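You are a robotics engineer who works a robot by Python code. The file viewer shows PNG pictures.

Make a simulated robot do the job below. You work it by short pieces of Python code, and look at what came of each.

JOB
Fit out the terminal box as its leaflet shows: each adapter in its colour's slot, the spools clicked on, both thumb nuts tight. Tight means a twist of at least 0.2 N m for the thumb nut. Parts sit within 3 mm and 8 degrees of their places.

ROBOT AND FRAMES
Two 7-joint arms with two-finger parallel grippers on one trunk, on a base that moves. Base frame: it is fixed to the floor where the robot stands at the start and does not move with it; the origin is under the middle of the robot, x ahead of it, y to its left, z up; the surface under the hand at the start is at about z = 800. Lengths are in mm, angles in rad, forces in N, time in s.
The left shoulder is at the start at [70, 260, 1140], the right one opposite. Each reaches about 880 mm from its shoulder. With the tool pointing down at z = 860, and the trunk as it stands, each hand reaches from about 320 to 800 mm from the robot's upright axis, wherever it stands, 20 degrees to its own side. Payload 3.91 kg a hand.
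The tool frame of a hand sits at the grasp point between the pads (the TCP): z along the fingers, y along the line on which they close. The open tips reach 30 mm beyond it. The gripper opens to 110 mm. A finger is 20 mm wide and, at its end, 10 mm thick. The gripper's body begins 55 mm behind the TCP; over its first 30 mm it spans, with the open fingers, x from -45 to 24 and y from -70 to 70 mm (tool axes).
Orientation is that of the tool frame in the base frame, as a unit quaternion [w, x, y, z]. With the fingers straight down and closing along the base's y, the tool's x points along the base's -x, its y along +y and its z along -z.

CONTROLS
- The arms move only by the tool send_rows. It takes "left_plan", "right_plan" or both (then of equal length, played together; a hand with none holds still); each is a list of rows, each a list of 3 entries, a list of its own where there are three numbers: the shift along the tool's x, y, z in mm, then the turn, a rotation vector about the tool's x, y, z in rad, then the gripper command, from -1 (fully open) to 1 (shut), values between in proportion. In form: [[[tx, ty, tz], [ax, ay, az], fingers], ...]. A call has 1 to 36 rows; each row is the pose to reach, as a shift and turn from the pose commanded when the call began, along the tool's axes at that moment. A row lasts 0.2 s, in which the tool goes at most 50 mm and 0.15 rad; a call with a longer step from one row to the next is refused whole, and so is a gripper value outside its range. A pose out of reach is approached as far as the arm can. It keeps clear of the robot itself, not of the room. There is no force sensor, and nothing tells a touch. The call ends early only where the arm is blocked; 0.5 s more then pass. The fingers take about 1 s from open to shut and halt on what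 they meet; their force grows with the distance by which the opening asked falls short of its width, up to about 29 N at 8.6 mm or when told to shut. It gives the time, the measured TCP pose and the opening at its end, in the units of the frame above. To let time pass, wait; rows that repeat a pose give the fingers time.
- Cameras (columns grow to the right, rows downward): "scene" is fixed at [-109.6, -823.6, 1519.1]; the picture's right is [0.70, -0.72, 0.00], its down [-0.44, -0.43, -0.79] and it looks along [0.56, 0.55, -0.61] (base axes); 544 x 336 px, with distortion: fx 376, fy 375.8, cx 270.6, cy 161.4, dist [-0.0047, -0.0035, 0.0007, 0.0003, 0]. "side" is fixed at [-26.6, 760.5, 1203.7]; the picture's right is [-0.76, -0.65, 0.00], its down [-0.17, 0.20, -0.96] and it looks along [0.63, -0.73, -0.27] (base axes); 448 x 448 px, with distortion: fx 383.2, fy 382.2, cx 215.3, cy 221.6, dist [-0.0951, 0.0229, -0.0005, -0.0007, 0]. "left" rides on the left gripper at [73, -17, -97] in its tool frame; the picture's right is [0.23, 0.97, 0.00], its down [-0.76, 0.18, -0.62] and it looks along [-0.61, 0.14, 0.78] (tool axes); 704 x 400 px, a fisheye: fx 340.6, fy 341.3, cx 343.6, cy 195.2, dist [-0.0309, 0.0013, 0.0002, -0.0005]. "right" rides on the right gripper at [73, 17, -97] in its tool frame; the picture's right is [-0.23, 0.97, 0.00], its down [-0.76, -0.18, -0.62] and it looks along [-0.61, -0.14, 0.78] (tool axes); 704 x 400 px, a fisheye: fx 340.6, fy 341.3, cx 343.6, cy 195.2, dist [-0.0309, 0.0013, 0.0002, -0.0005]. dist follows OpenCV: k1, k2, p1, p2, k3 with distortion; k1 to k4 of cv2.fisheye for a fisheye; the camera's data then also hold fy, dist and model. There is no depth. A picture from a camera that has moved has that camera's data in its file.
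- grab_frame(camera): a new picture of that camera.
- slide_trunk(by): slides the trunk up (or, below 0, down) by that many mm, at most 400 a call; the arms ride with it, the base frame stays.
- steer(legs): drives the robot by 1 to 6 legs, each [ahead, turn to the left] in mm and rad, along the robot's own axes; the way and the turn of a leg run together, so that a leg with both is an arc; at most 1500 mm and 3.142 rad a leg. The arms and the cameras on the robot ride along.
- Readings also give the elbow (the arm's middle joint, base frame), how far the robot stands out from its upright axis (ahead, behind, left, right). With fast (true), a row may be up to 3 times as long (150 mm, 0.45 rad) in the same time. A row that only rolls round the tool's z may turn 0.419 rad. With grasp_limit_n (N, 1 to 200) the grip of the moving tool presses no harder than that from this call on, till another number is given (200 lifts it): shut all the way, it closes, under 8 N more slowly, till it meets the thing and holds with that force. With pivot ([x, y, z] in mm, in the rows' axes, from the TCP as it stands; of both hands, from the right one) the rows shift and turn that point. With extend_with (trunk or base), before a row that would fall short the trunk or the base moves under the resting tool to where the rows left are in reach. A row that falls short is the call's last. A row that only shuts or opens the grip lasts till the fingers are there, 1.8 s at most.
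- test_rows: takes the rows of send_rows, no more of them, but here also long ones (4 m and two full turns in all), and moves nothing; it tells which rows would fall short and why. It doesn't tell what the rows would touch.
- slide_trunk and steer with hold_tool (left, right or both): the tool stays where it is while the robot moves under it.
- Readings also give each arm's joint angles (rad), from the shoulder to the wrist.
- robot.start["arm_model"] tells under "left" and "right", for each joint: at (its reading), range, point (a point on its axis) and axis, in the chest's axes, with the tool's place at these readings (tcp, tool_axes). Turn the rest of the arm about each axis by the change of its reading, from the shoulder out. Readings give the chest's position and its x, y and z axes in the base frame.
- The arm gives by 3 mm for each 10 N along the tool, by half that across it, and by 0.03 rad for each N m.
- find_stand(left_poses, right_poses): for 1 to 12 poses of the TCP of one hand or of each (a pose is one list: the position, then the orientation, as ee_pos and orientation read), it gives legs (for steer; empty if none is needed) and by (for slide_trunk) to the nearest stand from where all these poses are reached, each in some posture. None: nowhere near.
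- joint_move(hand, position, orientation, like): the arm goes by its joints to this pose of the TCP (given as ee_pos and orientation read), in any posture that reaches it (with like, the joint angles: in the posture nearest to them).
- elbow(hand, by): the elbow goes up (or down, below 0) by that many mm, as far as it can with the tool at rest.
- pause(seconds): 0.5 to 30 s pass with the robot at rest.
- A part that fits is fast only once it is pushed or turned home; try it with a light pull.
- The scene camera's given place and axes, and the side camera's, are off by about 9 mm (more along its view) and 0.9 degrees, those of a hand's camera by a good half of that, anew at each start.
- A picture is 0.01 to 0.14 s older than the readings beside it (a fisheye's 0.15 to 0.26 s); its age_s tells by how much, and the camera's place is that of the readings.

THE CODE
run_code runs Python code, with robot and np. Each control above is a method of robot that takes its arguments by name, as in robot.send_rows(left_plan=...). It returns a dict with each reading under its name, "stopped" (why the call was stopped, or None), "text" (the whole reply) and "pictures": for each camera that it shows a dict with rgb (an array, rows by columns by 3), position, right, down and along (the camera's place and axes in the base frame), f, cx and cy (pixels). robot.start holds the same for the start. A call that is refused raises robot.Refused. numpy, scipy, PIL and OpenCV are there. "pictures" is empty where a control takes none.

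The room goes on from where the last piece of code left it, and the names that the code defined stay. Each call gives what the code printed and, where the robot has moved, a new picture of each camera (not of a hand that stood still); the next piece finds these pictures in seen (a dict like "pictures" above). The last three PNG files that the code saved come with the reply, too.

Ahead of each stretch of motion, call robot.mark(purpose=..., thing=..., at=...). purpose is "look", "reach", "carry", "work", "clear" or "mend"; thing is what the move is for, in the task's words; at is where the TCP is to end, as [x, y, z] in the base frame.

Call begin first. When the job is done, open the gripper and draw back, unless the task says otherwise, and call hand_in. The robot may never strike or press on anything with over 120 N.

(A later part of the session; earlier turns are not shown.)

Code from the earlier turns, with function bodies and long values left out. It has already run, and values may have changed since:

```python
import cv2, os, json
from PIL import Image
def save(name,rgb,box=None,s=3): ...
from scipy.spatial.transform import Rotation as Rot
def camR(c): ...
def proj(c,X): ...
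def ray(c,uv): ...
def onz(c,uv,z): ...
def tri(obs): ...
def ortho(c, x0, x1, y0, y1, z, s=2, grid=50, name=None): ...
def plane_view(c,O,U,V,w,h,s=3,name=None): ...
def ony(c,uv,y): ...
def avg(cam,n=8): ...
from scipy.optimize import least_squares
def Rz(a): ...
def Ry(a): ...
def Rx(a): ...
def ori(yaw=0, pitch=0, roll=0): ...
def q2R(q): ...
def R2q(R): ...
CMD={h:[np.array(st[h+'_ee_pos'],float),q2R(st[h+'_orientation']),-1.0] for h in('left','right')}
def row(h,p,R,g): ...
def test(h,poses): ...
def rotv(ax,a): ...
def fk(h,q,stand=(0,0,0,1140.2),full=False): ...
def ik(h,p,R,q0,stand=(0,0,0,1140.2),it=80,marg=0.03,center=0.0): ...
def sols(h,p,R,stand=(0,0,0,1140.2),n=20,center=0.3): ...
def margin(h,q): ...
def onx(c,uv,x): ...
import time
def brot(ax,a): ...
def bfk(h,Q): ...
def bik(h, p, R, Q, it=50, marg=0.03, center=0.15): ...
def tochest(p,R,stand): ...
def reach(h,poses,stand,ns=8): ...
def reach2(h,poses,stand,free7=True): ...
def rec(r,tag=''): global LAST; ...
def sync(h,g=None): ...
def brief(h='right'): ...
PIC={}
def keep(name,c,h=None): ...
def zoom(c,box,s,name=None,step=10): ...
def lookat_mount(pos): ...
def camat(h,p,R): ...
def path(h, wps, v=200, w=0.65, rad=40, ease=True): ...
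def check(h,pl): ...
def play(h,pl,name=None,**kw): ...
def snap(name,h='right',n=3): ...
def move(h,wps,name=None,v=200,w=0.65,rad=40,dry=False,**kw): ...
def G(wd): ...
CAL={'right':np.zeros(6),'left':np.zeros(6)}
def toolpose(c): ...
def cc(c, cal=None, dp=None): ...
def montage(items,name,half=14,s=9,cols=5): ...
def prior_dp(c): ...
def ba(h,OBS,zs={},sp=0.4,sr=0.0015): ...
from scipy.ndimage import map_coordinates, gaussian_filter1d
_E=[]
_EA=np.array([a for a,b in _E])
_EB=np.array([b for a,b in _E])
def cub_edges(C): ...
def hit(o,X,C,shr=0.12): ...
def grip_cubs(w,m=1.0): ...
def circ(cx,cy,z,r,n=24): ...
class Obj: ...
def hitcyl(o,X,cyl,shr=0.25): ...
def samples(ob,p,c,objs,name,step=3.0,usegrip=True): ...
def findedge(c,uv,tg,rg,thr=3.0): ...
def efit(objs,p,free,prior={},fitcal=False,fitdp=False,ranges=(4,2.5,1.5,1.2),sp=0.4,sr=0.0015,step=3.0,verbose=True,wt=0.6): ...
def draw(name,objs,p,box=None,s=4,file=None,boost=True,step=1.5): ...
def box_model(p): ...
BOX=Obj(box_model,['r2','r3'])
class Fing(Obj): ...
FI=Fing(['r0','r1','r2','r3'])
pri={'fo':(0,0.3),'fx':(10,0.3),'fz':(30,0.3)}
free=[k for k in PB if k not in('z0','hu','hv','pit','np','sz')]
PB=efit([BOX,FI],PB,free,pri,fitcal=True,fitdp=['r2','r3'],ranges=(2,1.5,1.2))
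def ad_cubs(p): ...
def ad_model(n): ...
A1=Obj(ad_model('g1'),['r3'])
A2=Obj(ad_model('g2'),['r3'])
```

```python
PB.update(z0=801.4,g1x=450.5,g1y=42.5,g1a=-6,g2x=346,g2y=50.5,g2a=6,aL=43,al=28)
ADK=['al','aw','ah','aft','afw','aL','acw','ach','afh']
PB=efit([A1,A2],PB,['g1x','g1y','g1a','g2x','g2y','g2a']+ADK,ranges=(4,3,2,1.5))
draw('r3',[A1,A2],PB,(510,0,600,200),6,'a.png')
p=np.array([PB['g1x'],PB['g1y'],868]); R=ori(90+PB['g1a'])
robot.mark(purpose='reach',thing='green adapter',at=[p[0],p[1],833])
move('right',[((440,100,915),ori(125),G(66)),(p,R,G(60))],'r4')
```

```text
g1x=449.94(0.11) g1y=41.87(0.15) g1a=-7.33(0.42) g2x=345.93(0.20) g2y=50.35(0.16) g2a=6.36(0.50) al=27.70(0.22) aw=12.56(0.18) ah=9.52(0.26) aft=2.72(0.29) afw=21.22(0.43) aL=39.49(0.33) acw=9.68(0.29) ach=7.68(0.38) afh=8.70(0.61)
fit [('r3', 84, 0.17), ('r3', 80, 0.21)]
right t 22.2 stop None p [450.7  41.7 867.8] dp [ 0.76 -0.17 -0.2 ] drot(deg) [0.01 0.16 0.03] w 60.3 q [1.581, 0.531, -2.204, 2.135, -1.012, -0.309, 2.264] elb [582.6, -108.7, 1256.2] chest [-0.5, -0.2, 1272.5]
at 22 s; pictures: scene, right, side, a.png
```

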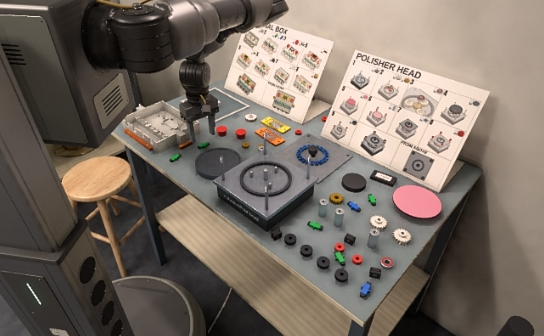

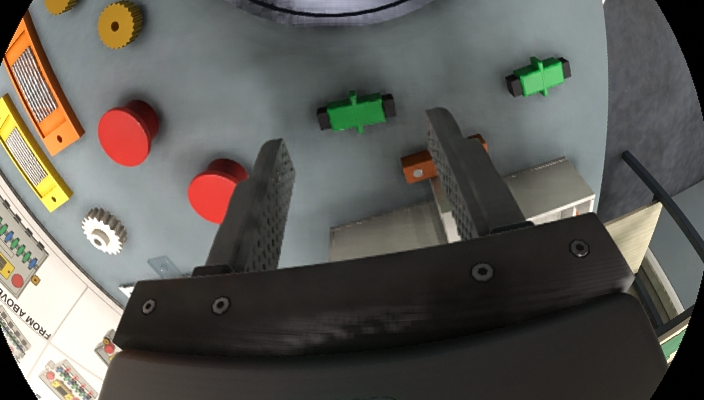

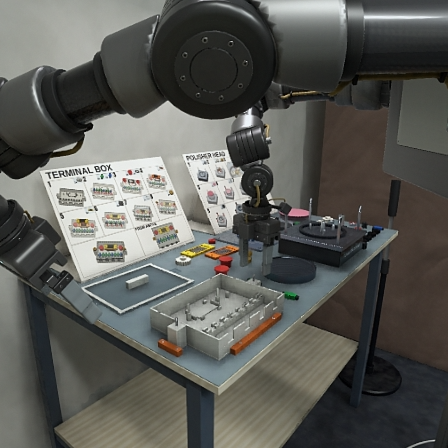

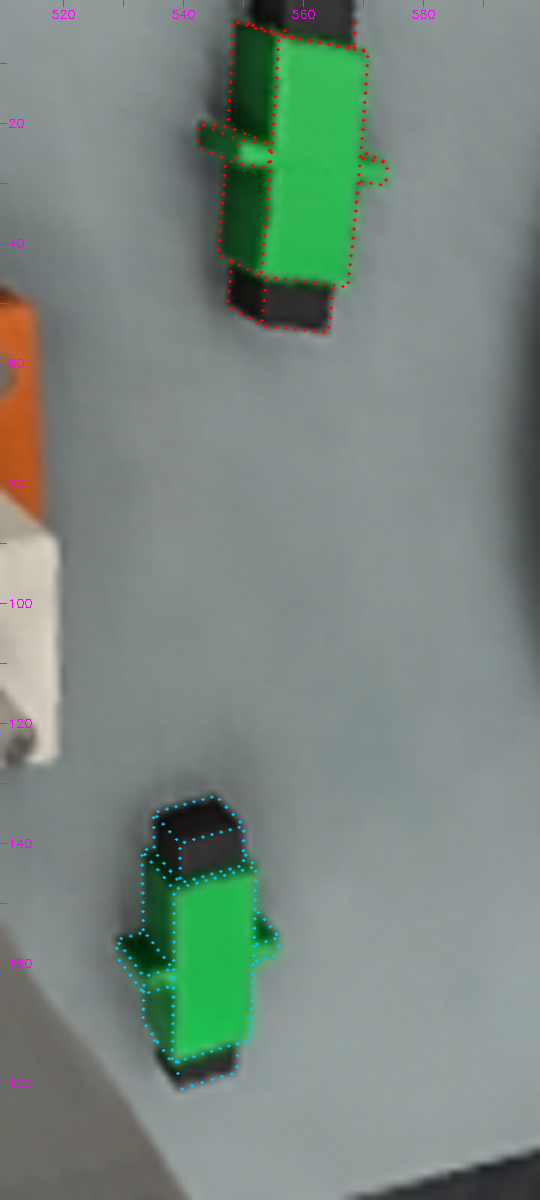

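```python
A1.views=['r3','r4'];A2.views=['r3','r4'];BOX.views=['r2','r3','r4'];FI.views=['r0','r2','r3','r4']
BK=[k for k in 'bx by byaw tw zt zf nw nz eu ev ez ur wr zr g lp zp us pu pv pz sv sr gv gz gr tv tz1 tr1 tr2 fo fx fz'.split()]
PB=efit([BOX,FI,A1,A2],PB,BK+['z0','g1x','g1y','g1a','g2x','g2y','g2a']+ADK,pri,fitcal=True,fitdp=['r2','r3','r4'],ranges=(4,3,2,1.5,1.2))
draw('r4',[BOX,FI,A1,A2],PB,(260,40,610,270),4,'a.png');
```

```text
bx=407.45(0.34) by=226.06(0.29) byaw=1.27(0.13) tw=2.89(0.04) zt=842.05(0.39) zf=804.17(0.40) nw=16.75(0.24) nz=824.89(0.43) eu=11.82(0.06) ev=133.92(0.12) ez=841.79(0.41) ur=-29.98(0.06) wr=6.49(0.04) zr=817.88(0.42) g=1.95(0.06) lp=5.70(0.07) zp=823.94(0.41) us=42.05(0.05) pu=13.65(0.05) pv=29.71(0.07) pz=807.25(0.42) sv=122.21(0.15) sr=2.42(0.09) gv=80.52(0.13) gz=818.18(0.50) gr=3.38(0.08) tv=46.08(0.07) tz1=821.27(0.46) tr1=4.91(0.05) tr2=2.17(0.08) fo=0.89(0.12) fx=9.75(0.25) fz=30.02(0.28) z0=800.63(0.44) g1x=449.66(0.32) g1y=41.42(0.32) g1a=-7.47(0.25) g2x=345.29(0.33) g2y=49.97(0.34) g2a=6.41(0.27) al=27.71(0.11) aw=12.57(0.10) ah=9.62(0.18) aft=2.83(0.15) afw=21.10(0.25) aL=39.73(0.14) acw=9.63(0.14) ach=7.92(0.24) afh=9.12(0.40)
cal [-0.29 -5.33 -2.53] [ 0.31  0.19 -0.23] sd [0.29 0.28 0.39] [0.06 0.07 0.12]
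r2 dp-prior [-0.99  0.28 -0.8   0.01  0.12  0.02]
r3 dp-prior [ 0.87 -0.41  0.5   0.12 -0.03  0.01]
r4 dp-prior [ 0.12  0.13  0.29  0.02  0.05 -0.02]
fit [('r2', 1145, 0.24), ('r3', 1303, 0.21), ('r4', 82, 0.28), ('r0', 71, 0.15), ('r2', 71, 0.16), ('r3', 63, 0.39), ('r4', 62, 0.21), ('r3', 84, 0.16), ('r4', 136, 0.24), ('r3', 79, 0.18), ('r4', 123, 0.19)]
at 22 s; pictures: a.png
```

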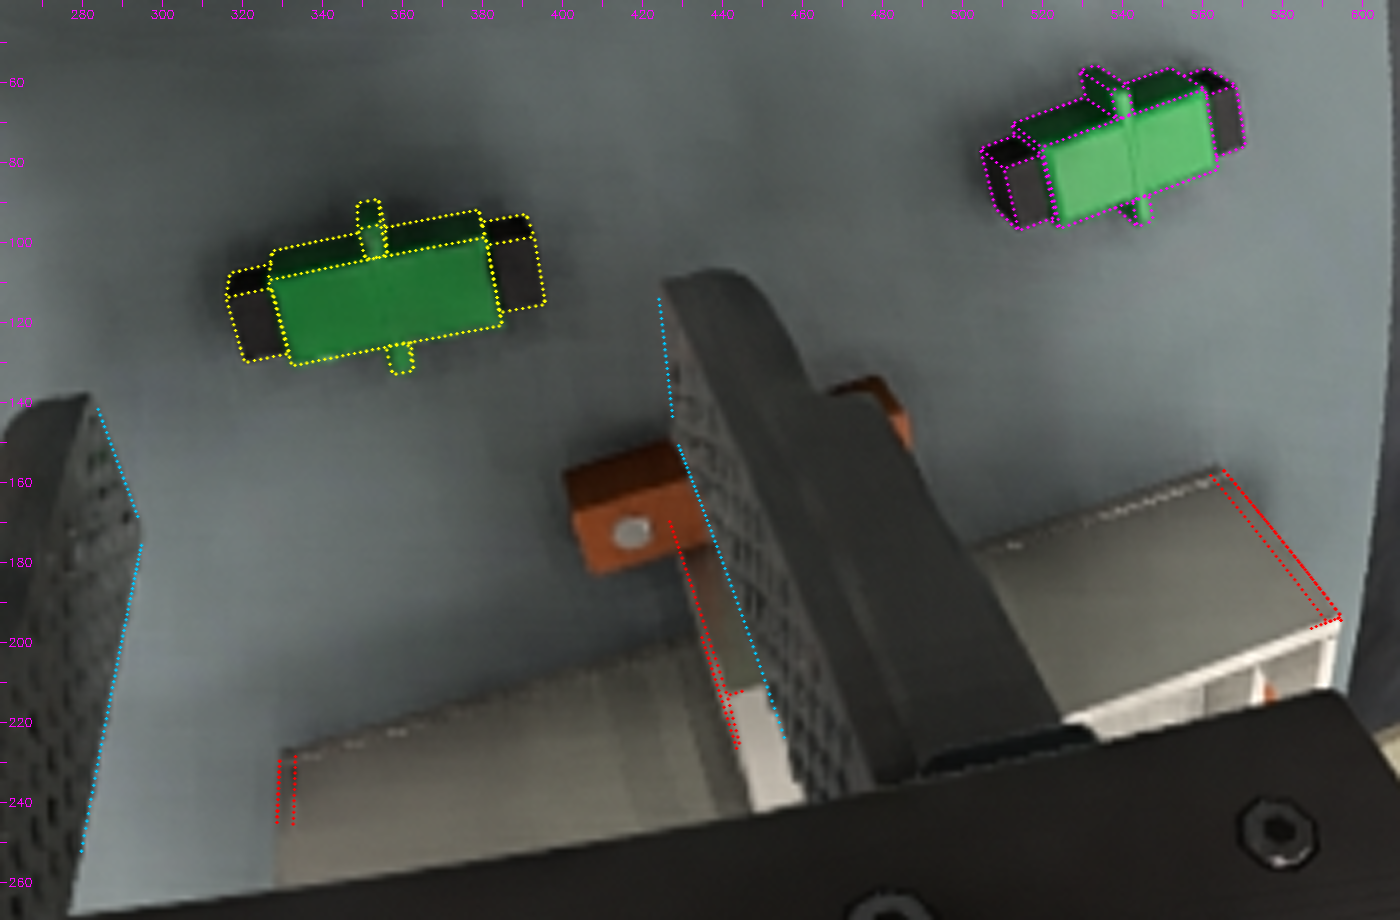

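```python
def B2W(u,v,z): return Rz(PB['byaw'])@np.array([u,v,0.])+[PB['bx'],PB['by'],z]
def slot(k): return B2W(PB['ur'],(3.5-k)*25,PB['zr'])   # k=0 is the leftmost as in the leaflet
def grasp(h,p,R,g0,name=None,v=100,g1=1.0,**kw):
    pl=path(h,[(p,R,g0)],v,rad=20); pl+=[(np.asarray(p,float),R,g0),(np.asarray(p,float),R,g1)]
    t=check(h,pl)
    if 'every row is in reach' not in t: print(t); return
    return play(h,pl,name,**kw)
p=np.array([PB['g1x'],PB['g1y'],832.0]); R=ori(90+PB['g1a'])
grasp('right',p,R,G(54),'r5')
zoom(PIC['r5'],(270,80,450,220),7,'a.png');
```

```text
right t 24.0 stop None p [449.8  41.4 831.1] dp [ 0.14 -0.02 -0.9 ] drot(deg) [0.25 0.07 0.09] w 0.0 q [1.478, 0.541, -2.166, 2.065, -1.018, -0.361, 2.199] elb [580.6, -114.4, 1218.4] chest [-0.2, -0.2, 1266.8]
at 24 s; pictures: scene, right, side, a.png
```

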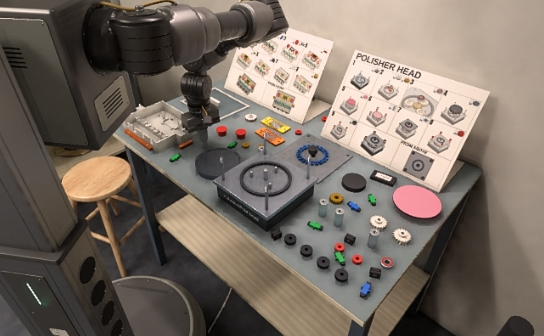

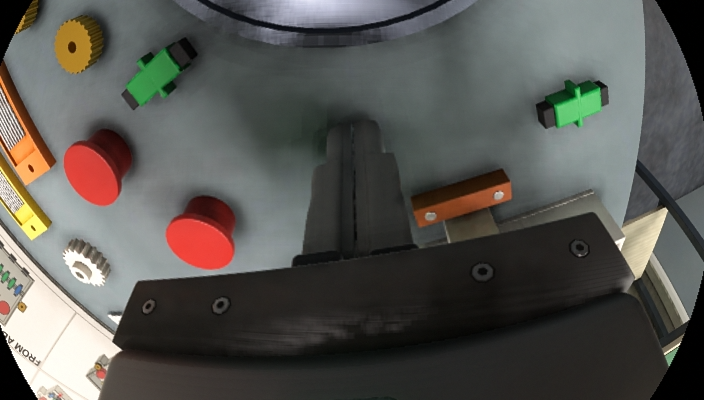

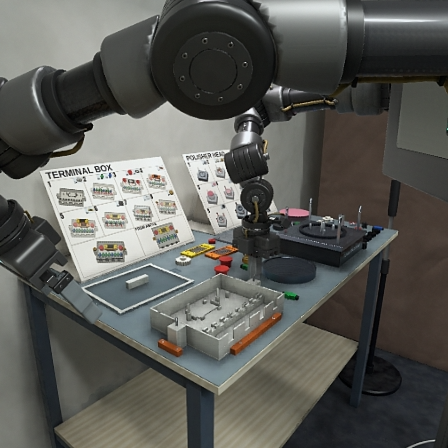

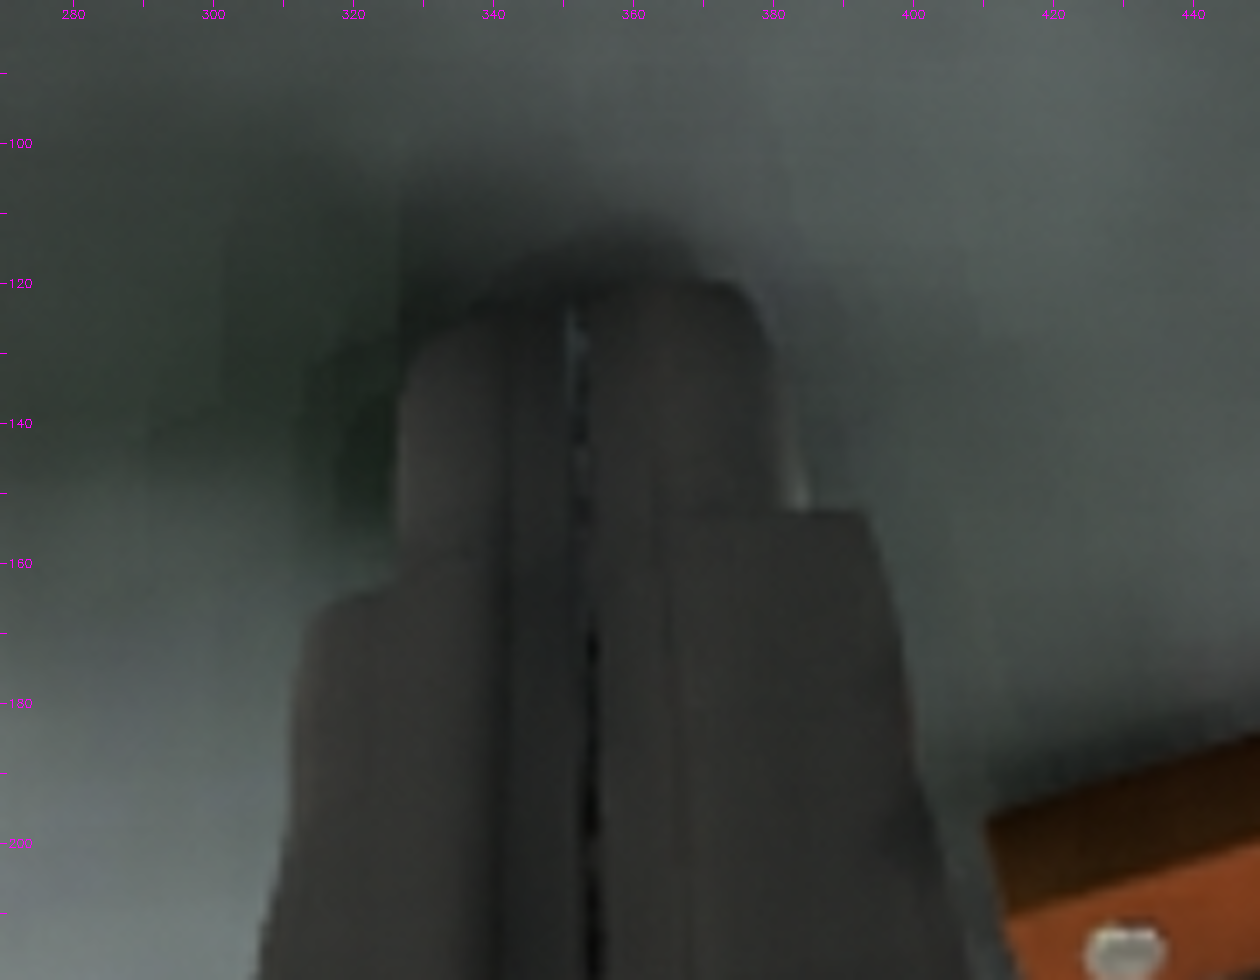

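```python
c=cc(PIC['r5'])
e1=onz(c,(128,100),809);e2=onz(c,(188,50),809); print(e1,e2)
m=(e1+e2)/2; PB.update(g1x=m[0],g1y=m[1],g1a=np.degrees(np.arctan2(*(e1-e2)[[1,0]])))
A1.views=['r5'];A2.views=['r4','r5']
PB=efit([A1,A2],PB,['g1x','g1y','g1a'],fitdp=['r5'],ranges=(6,4,3,2,1.5))
draw('r5',[A1,A2],PB,(40,0,260,220),5,'a.png')
a=ortho(cc(PIC['r4']),420,640,-120,100,810,3,20);b=ortho(cc(PIC['r5']),420,640,-120,100,810,3,20); Image.fromarray(np.hstack([a,b])).save('b.png')
```

```text
[535.08 -22.42 809.  ] [495.7  -26.86 809.  ]
g1x=516.52(0.29) g1y=-24.16(0.25) g1a=8.39(0.18)
r5 dp-prior [ 0.19  0.22  0.21 -0.02 -0.04 -0.03]
fit [('r5', 179, 0.27), ('r4', 126, 0.19), ('r5', 144, 0.14)]
at 24 s; pictures: a.png, b.png
```

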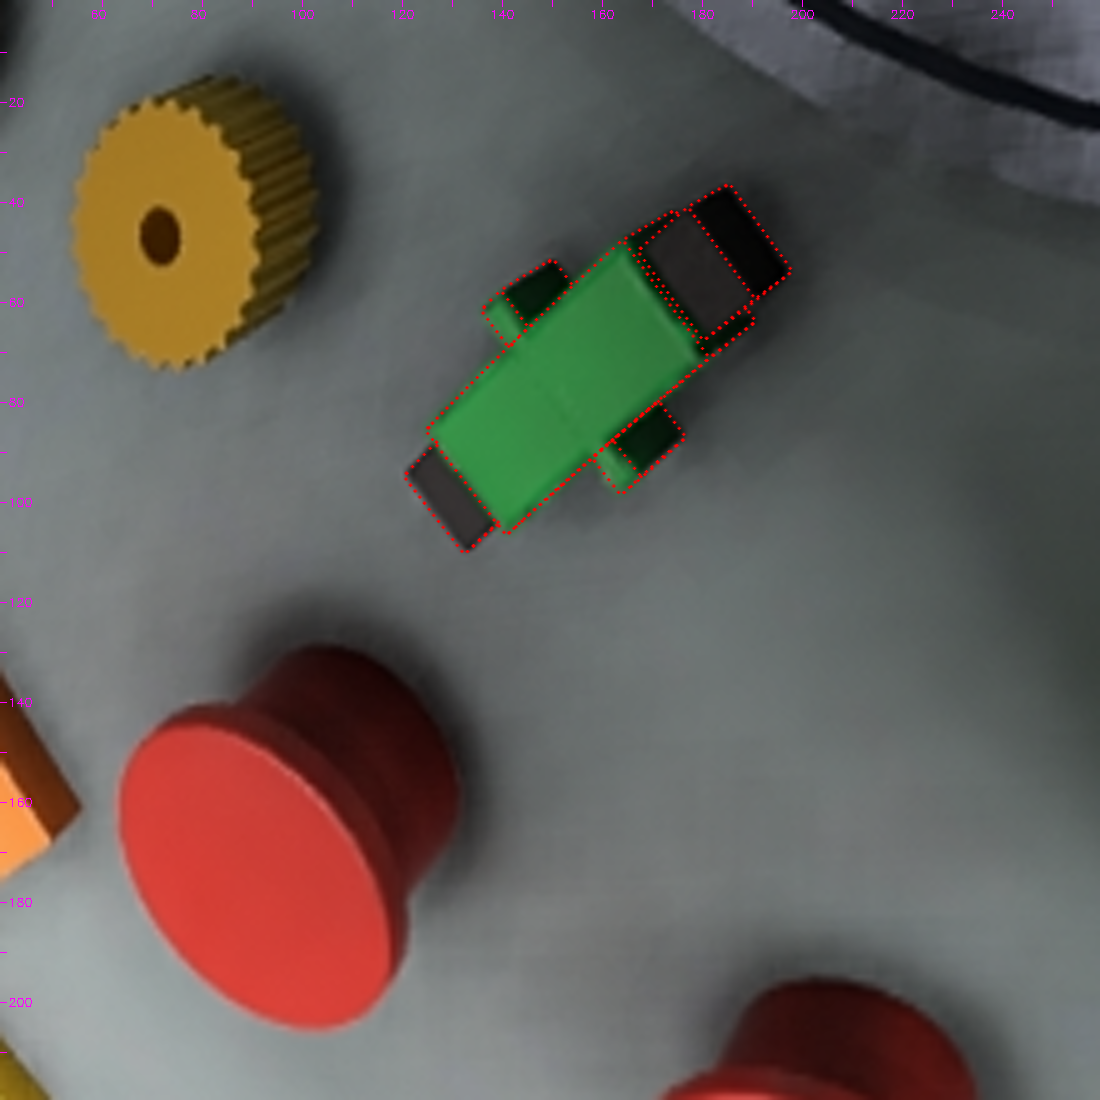

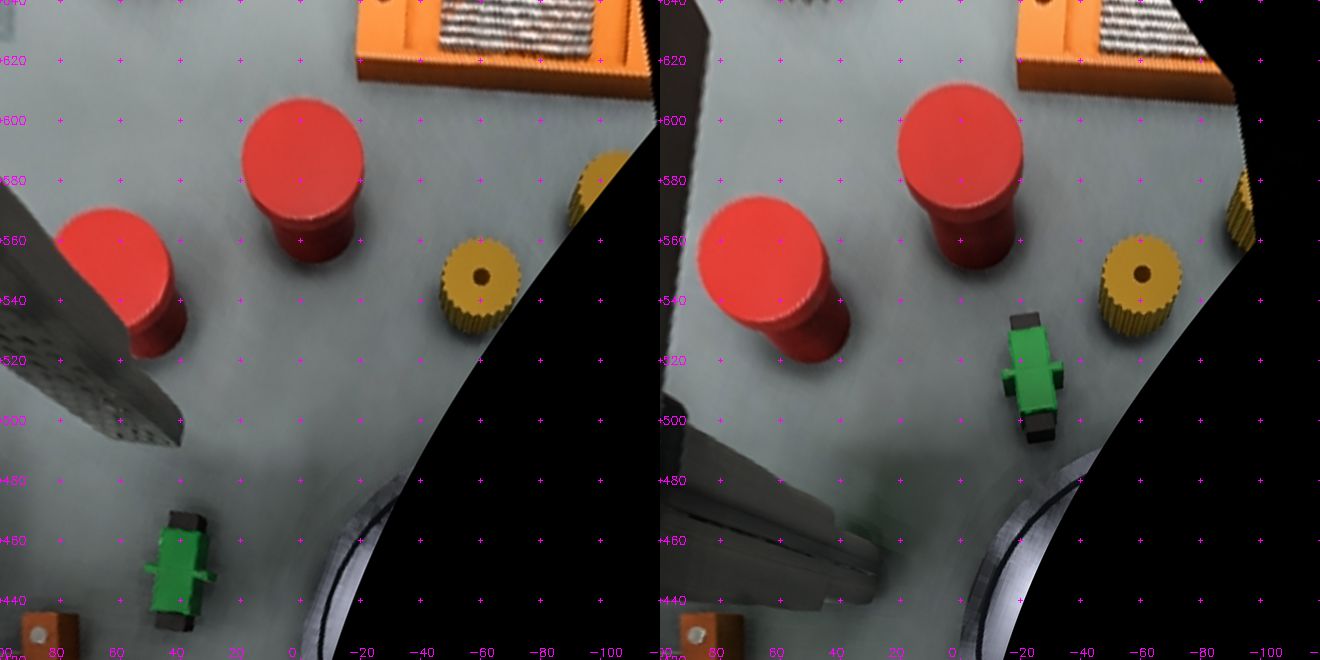

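```python
def stepg(pl,g,at=0):
    return [(p,R,(g if i>=at else CMD['right'][2])) for i,(p,R,_) in enumerate(pl)]
p=np.array([PB['g2x'],PB['g2y'],832.0]); R=ori(90+PB['g2a'])
robot.mark(purpose='reach',thing='green adapter',at=p.tolist())
c0=CMD['right'][0]
pl=stepg(path('right',[(c0+[0,0,30],CMD['right'][1],0),(p+[0,0,30],R,0),(p,R,0,70)],v=150,rad=25),G(50),1)
print(len(pl),check('right',pl))
play('right',pl,'r6')
A2.views=['r6'];q=efit([A2],PB,['g2x','g2y','g2a'],ranges=(4,3,2,1.5))
c=cc(PIC['r6']); print(c['tR'].T@(np.array([q['g2x'],q['g2y'],q['z0']])-c['tp']))
draw('r6',[A2],q,(270,80,450,220),6,'a.png');
```

```text
8 every row is in reach
right t 26.2 stop None p [344.3  50.3 831.6] dp [-0.99  0.33 -0.4 ] drot(deg) [-0.08 -0.09 -0.09] w 50.2 q [1.398, 0.283, -2.176, 2.236, -1.131, -0.524, 2.402] elb [549.0, -26.5, 1192.1] chest [0.9, 0.1, 1270.7]
g2x=345.43(0.04) g2y=50.75(0.04) g2a=6.30(0.19)
fit [('r6', 187, 0.31)]
[-0.45 -0.61 31.01]
at 26 s; pictures: scene, right, side, a.png
```

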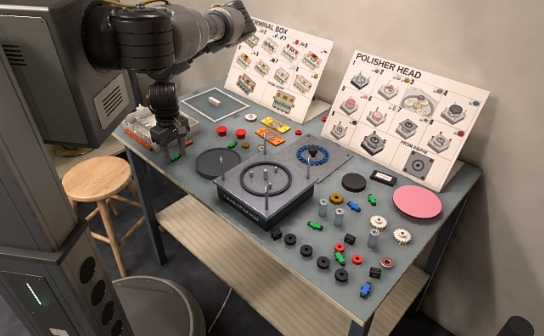

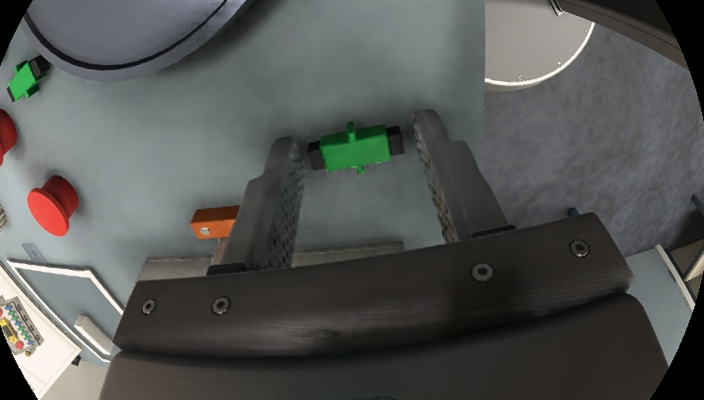

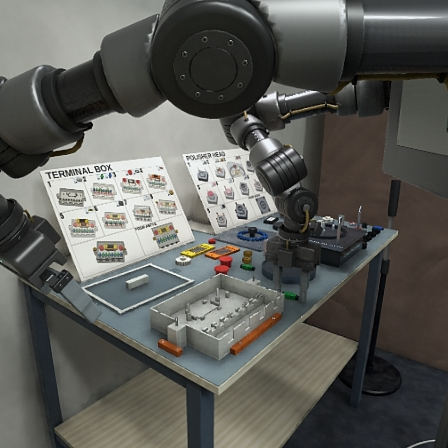

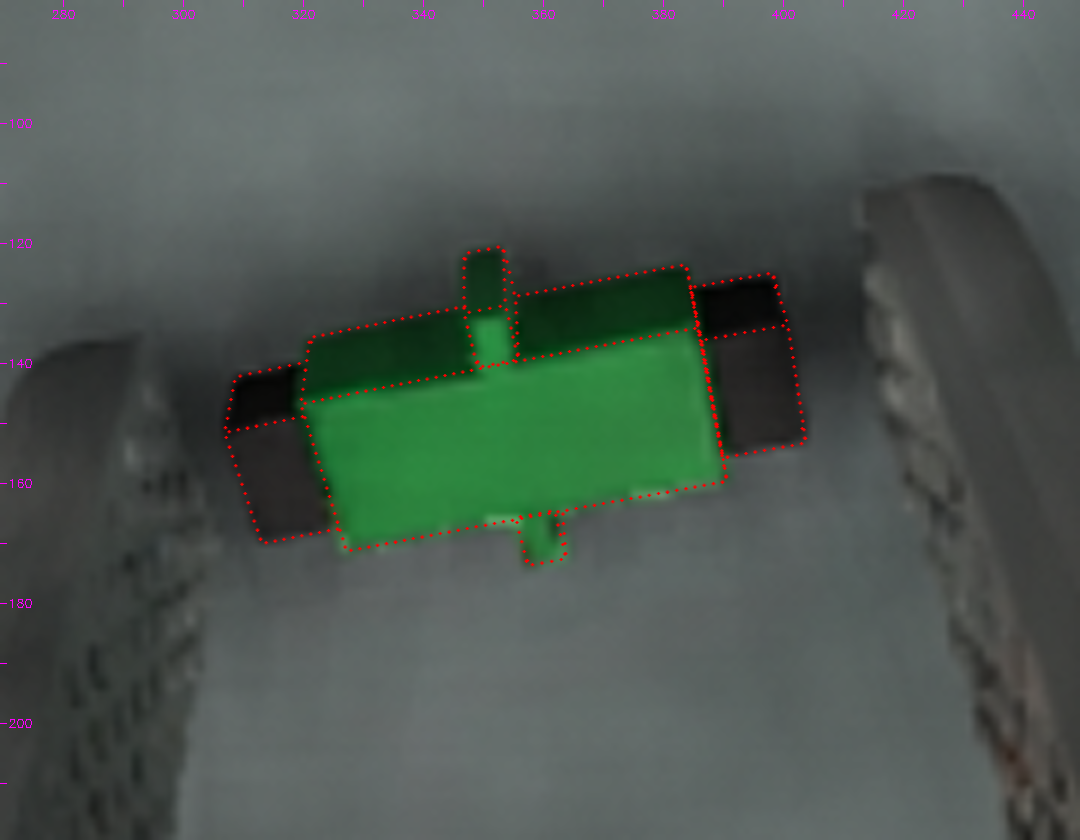

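```python
def hold(g,n=1,h='right'): return [(CMD[h][0],CMD[h][1],g)]*n
play('right',hold(G(36.5),2),'r7',grasp_limit_n=5)
def adh_model(p):
    R=np.array([[0,1,0],[1,0,0],[0,0,-1.]])  # part x along tool y, part z up
    Q=Rot.from_rotvec(np.radians([p['hrx'],p['hry'],p['hrz']])).as_matrix()@R
    return dict(R=Q,t=np.array([p['hx'],p['hy'],p['hz']])-Q@[0,0,p['ah']/2],cubs=ad_cubs(p),nogrip=False)
PB.update(hx=-0.45,hy=0,hz=31-4.8,hrx=0,hry=0,hrz=0)
AH=Obj(adh_model,['r7'],'tool'); HK=['hx','hy','hz','hrx','hry','hrz']
PB=efit([AH],PB,HK+['ah','aw','al','afw','aft'],{'hz':(26.2,0.5)},ranges=(3,2,1.5,1.2),step=2)
draw('r7',[AH],PB,(280,100,440,200),7,'a.png');
```

```text
right t 27.6 stop None p [343.9  50.  831.4] dp [-1.39  0.03 -0.6 ] drot(deg) [-0.08 -0.09 -0.09] w 39.8 q [1.398, 0.284, -2.176, 2.236, -1.133, -0.524, 2.403] elb [548.5, -22.9, 1189.7] chest [0.8, 0.2, 1270.3]
hx=-0.80(0.28) hy=0.17(0.07) hz=26.25(0.48) hrx=-0.91(0.49) hry=0.16(1.11) hrz=-0.25(0.29) ah=9.52(0.37) aw=12.41(0.19) al=27.59(0.16) afw=21.11(0.36) aft=2.25(0.15)
fit [('r7', 245, 0.35)]
at 28 s; pictures: scene, right, side, a.png
```

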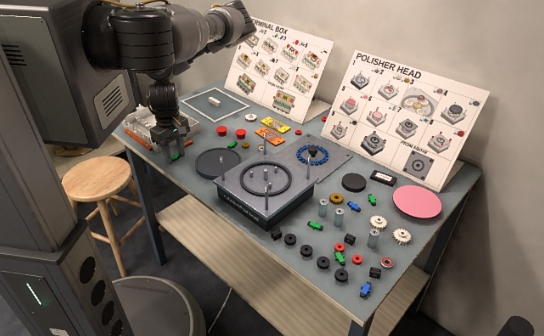

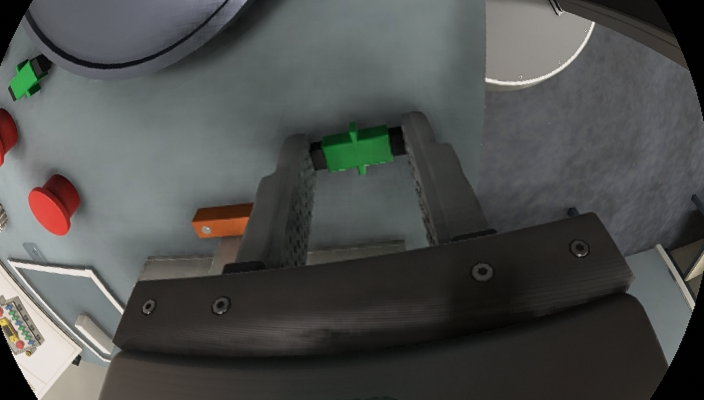

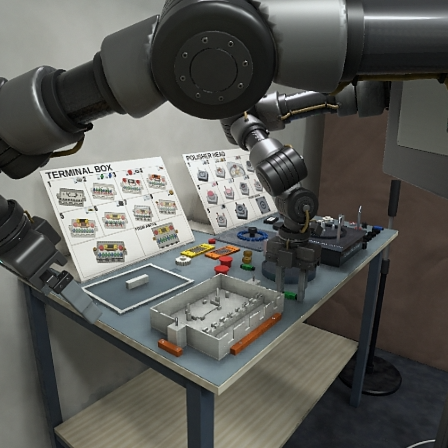

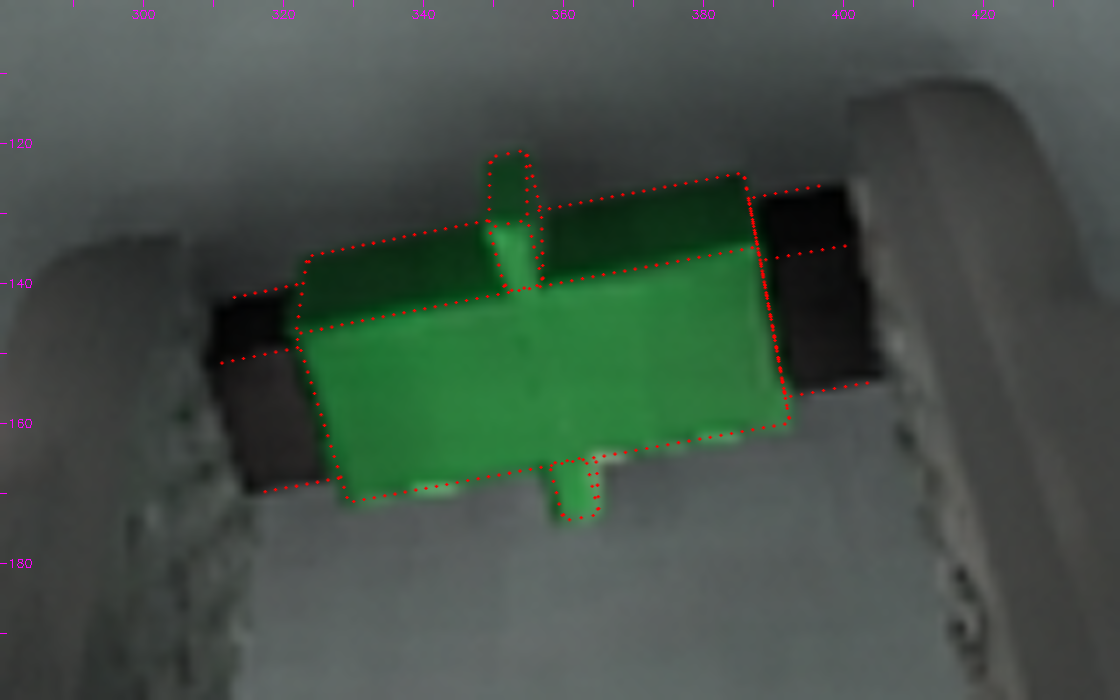

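```python
PB.update(ah=9.5,aw=12.6,al=27.7,afw=21.2,aft=2.7,aL=40)
def held_pose(p,k,dz):
    # TCP pose that puts the held adapter's underside dz above the floor of slot k
    m=adh_model(p); Rp=Rz(PB['byaw'])
    if (Rp@m['R'].T)[1,0]>0: Rp=Rp@Rz(180)     # keep the hand near yaw 90
    R=Rp@m['R'].T
    return slot(k)+[0,0,dz]-R@m['t'],R
PB.update(hrx=0,hry=0)
pt,Rt=held_pose(PB,1,10); print(pt,Rt,ori(91.3))
robot.mark(purpose='carry',thing='green adapter',at=(pt-[0,0,10]).tolist())
g=CMD['right'][2]; c0=CMD['right'][0]
move('right',[((c0[0],c0[1],895),CMD['right'][1],g),((pt[0],pt[1],895),Rt,g),(pt,Rt,g,90)],'r8',v=200,rad=40)
BOX.views=['r8'];AH.views=['r8']
draw('r8',[BOX,AH],PB,(200,0,520,270),4,'a.png');
```

```text
[376.27 287.09 858.87] [[ 0.02 -1.    0.  ]
 [-1.   -0.02  0.  ]
 [ 0.    0.   -1.  ]] [[ 0.02 -1.    0.  ]
 [-1.   -0.02  0.  ]
 [ 0.    0.   -1.  ]]
right t 30.5 stop None p [375.8 286.9 858.2] dp [-0.47 -0.19 -0.67] drot(deg) [0.   0.   0.12] w 39.8 q [1.504, -0.098, -2.037, 1.452, -1.107, -0.014, 2.169] elb [472.7, 101.9, 1232.0] chest [0.1, 0.9, 1269.7]
at 30 s; pictures: scene, right, side, a.png
```

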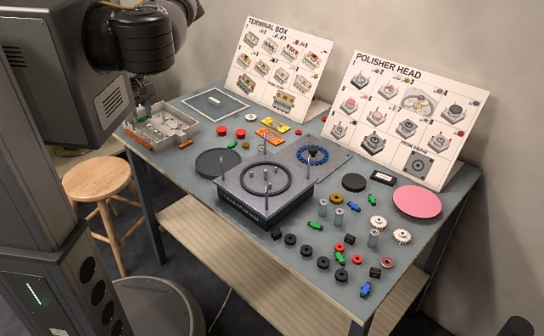

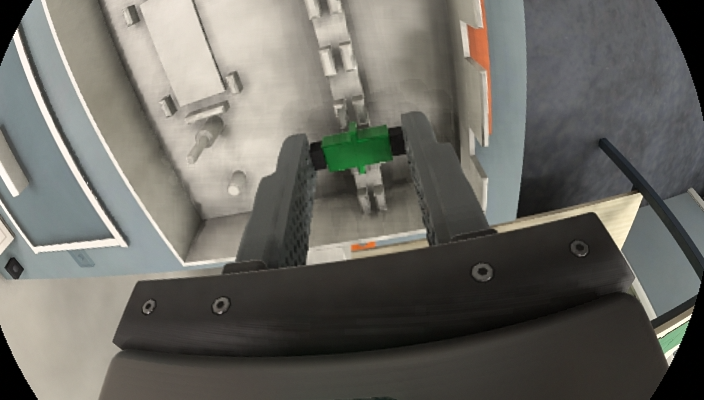

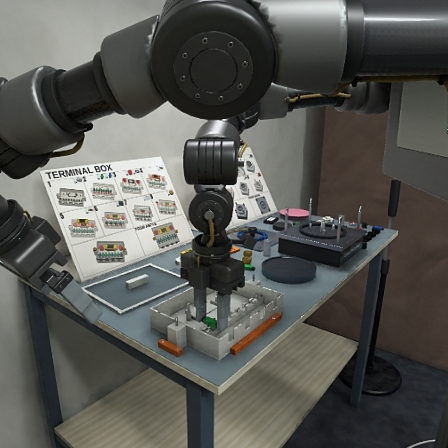

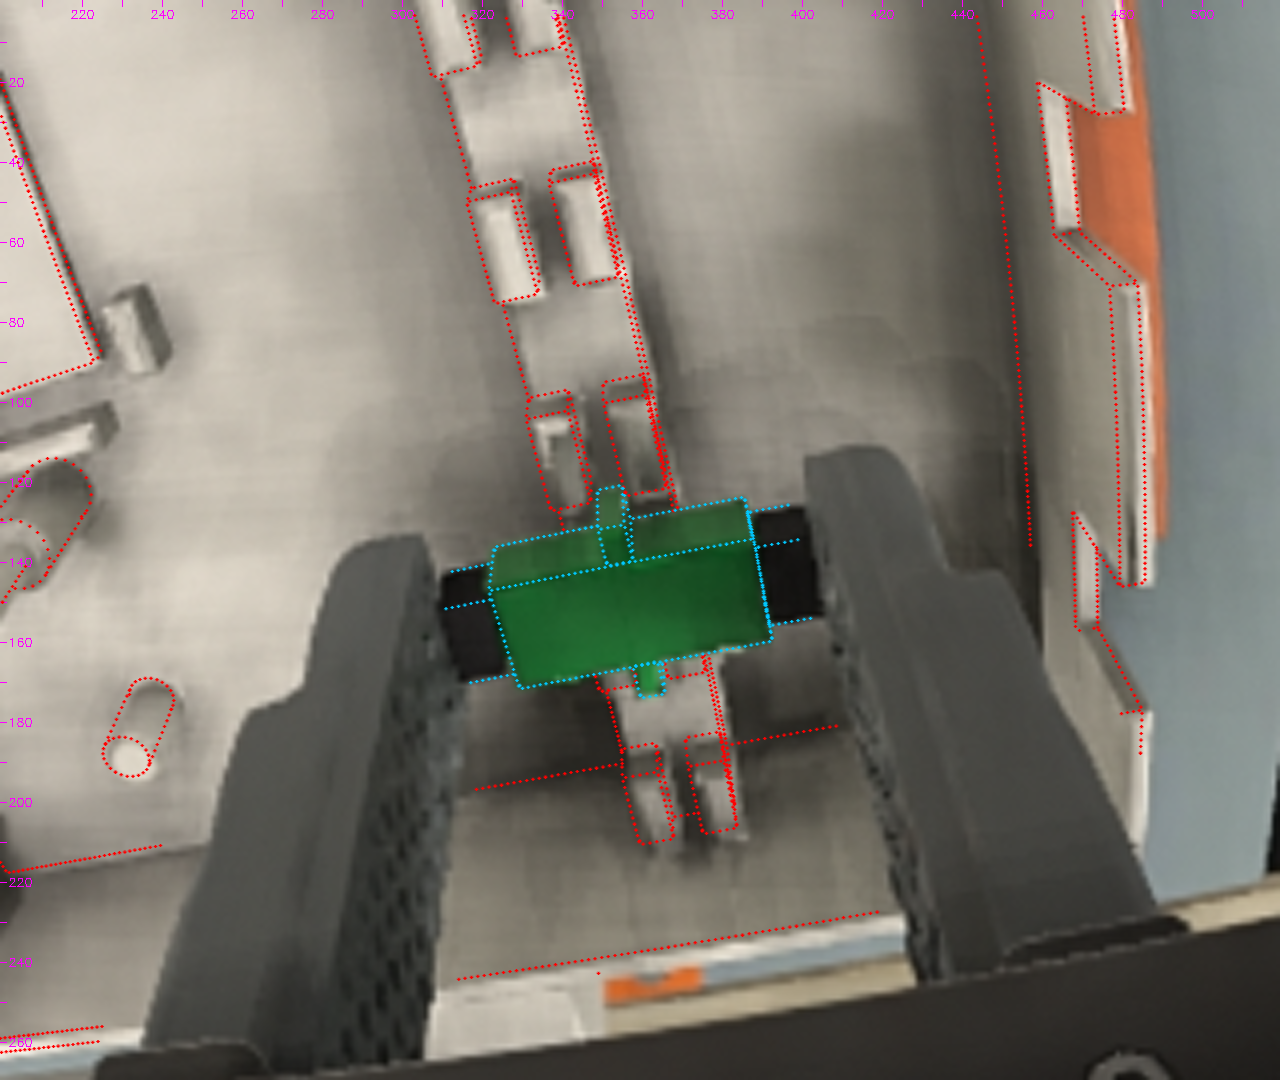

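```python
BOX.views=['r2','r3','r4','r8'];FI.views=['r0','r2','r3','r4','r6'];A2.views=['r3','r4','r5','r6']
PB.update(tz2=841)
t0=time.time()
PB=efit([BOX,FI,A2,AH],PB,BK+['z0','g2x','g2y','g2a','tz2','sz'],pri,fitcal=True,fitdp=['r2','r3','r4','r5','r6','r8'],ranges=(3,2,1.5,1.2))
print(time.time()-t0)
PB=efit([AH],PB,HK,{'hz':(26.2,0.4),'hrx':(0,0.5),'hry':(0,0.7)},ranges=(2,1.5,1.2),step=2)
def relpose(name,ob,p):
    c=cc(PIC[name]); R,t,_,_,_=ob.geo(p,c); Z=Rz(PB['byaw'])
    return Z.T@(t-B2W(0,0,0)),Z.T@R,c
t,R,c=relpose('r8',AH,PB); print(t,Rot.from_matrix(R).as_euler('zyx',degrees=True),c['tp']-CMD['right'][0])
BOX.views=['r8'];draw('r8',[BOX,AH],PB,(290,20,420,220),6,'a.png');zoom(PIC['r8'],(290,20,420,220),6,'b.png');
```

```text
bx=407.22(0.21) by=226.21(0.22) byaw=1.35(0.07) tw=2.87(0.03) zt=842.09(0.33) zf=804.41(0.33) nw=16.56(0.12) nz=822.33(0.35) eu=11.82(0.06) ev=133.92(0.12) ez=841.92(0.34) ur=-29.99(0.03) wr=6.45(0.02) zr=818.13(0.34) g=1.89(0.04) lp=5.74(0.04) zp=824.14(0.34) us=41.94(0.04) pu=13.79(0.03) pv=29.74(0.06) pz=807.10(0.34) sv=122.24(0.15) sr=2.42(0.09) gv=80.38(0.09) gz=818.48(0.37) gr=3.47(0.05) tv=46.02(0.06) tz1=821.18(0.36) tr1=4.95(0.04) tr2=2.23(0.06) fo=0.86(0.09) fx=9.75(0.17) fz=29.95(0.24) z0=800.85(0.35) g2x=345.24(0.21) g2y=50.01(0.24) g2a=6.40(0.15) tz2=839.95(0.37) sz=856.97(5.00)
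cal [-0.26 -5.45 -2.47] [ 0.3   0.15 -0.29] sd [0.2  0.17 0.28] [0.05 0.05 0.07]
r2 dp-prior [-1.11  0.33 -0.86  0.01  0.13  0.03]
r3 dp-prior [ 0.83 -0.32  0.61  0.13  0.02  0.04]
r4 dp-prior [ 0.1   0.17  0.45  0.01  0.07 -0.02]
r5 dp-prior [ 0.18  0.29  0.27  0.    0.03 -0.02]
r6 dp-prior [-0.24 -0.58 -0.17 -0.02 -0.    0.01]
r8 dp-prior [ 0.25  0.1  -0.28 -0.01 -0.02 -0.02]
fit [('r2', 1167, 0.24), ('r3', 1314, 0.23), ('r4', 85, 0.17), ('r8', 1089, 0.21), ('r0', 72, 0.14), ('r2', 72, 0.15), ('r3', 63, 0.4), ('r4', 62, 0.22), ('r6', 63, 0.29), ('r3', 80, 0.22), ('r4', 122, 0.21), ('r5', 142, 0.19), ('r6', 185, 0.27), ('r8', 147, 0.38)]
55.08242869377136
hx=-0.89(0.17) hy=0.18(0.04) hz=26.36(0.27) hrx=-0.05(0.40) hry=-1.11(0.47) hrz=-0.04(0.27)
fit [('r8', 231, 0.35)]
[-30.11  62.74 827.23] [179.91   0.     1.19] [-0.44  0.11 -0.53]
at 30 s; pictures: a.png, b.png
```

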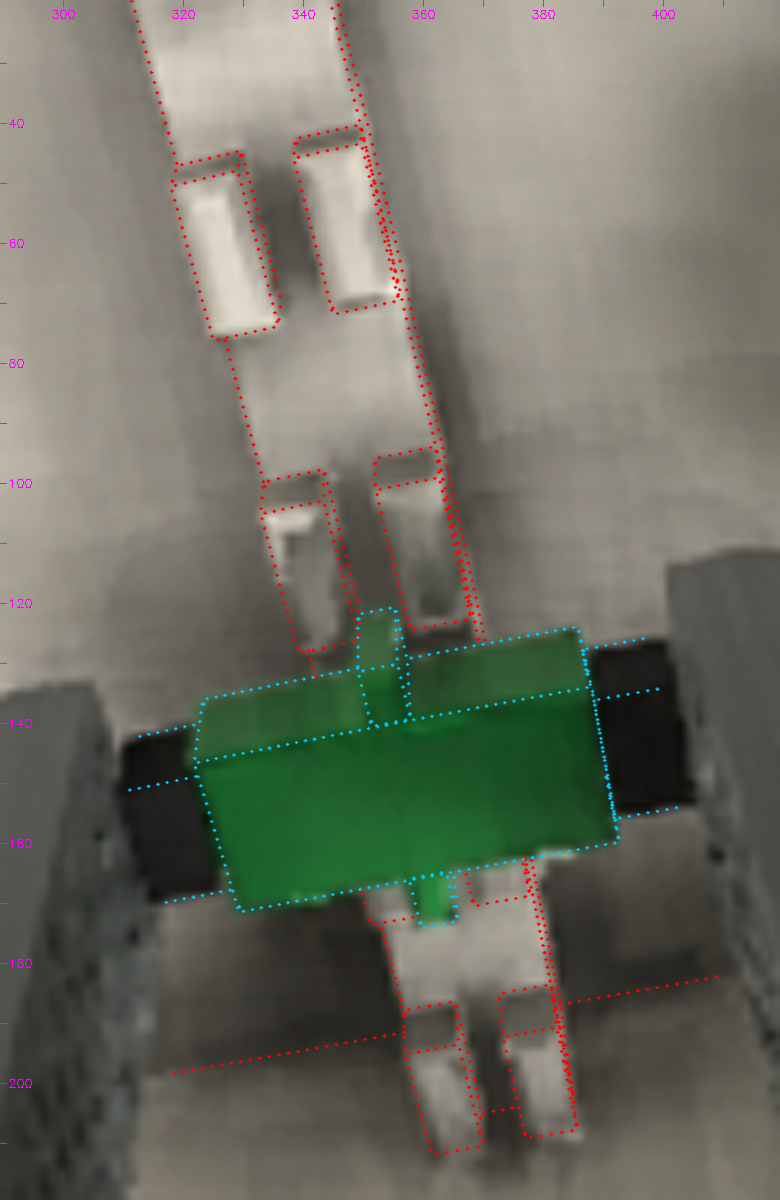

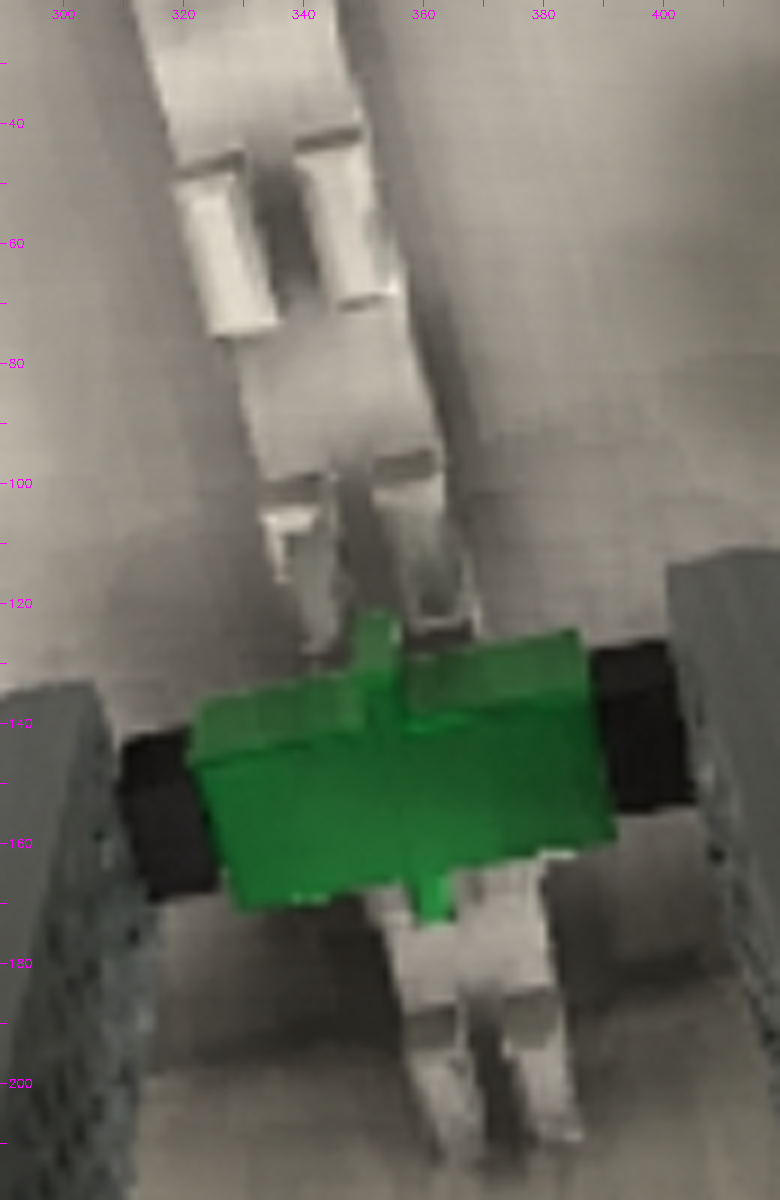

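```python
PB.update(ur=-30,us=42,tv=46)
def locate(name,extra=[],verbose=False,ranges=(3,2,1.5,1.2),sp=0.7,sr=0.002):
    BOX.views=[name]
    for o in extra: o.passive=True; o.views=[name]
    efit([BOX]+extra,PB,[],fitdp=[name],ranges=ranges,sp=sp,sr=sr,verbose=verbose)
    for o in extra: o.passive=False
    return cc(PIC[name])
def ad_state(name,k,hz=None,show='a.png'):
    global PB
    AH.views=[name]
    PB=efit([AH],PB,HK,{'hz':(PB['hz'],0.3 if hz is None else hz),'hrx':(0,1.0),'hry':(0,1.5)},ranges=(3,2,1.5,1.2),step=2,verbose=False)
    locate(name,[AH]+PLACED)
    t,R,c=relpose(name,AH,PB); e=t-[PB['ur'],(3.5-k)*25,PB['zr']]; eul=Rot.from_matrix(R).as_euler('ZYX',degrees=True); eul[0]=(eul[0]+90)%180-90
    print('in hand',[round(PB[a],2) for a in HK],'| off slot',e,'angles',eul,'| tool-cmd',c['tp']-CMD['right'][0])
    if show: draw(name,[BOX,AH]+PLACED,PB,(280,80,440,200),6,show)
    return e,eul
PLACED=[]
d=Rz(PB['byaw'])@np.array([0.11,-0.24,-9.1-1.0])
robot.mark(purpose='carry',thing='green adapter',at=(CMD['right'][0]+d).tolist())
c0,R0,g=CMD['right']
move('right',[(c0+[d[0],d[1],-1],R0,g),(c0+d,R0,g)],'r9',v=15,rad=2)
ad_state('r9',1,hz=2)
```

```text
right t 31.8 stop None p [376.6 287.5 849. ] dp [0.22 0.65 0.23] drot(deg) [0.   0.   0.12] w 39.8 q [1.485, -0.103, -2.046, 1.429, -1.096, -0.023, 2.154] elb [474.2, 100.3, 1222.2] chest [-0.1, 0.8, 1269.7]
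in hand [np.float64(-0.8), np.float64(0.16), np.float64(25.98), np.float64(-0.7), np.float64(-1.95), np.float64(-0.63)] | off slot [0.14 0.45 0.88] angles [ 0.67 -0.69 -2.05] | tool-cmd [-0.25  0.58  0.96]
at 32 s; pictures: scene, right, side, a.png
```

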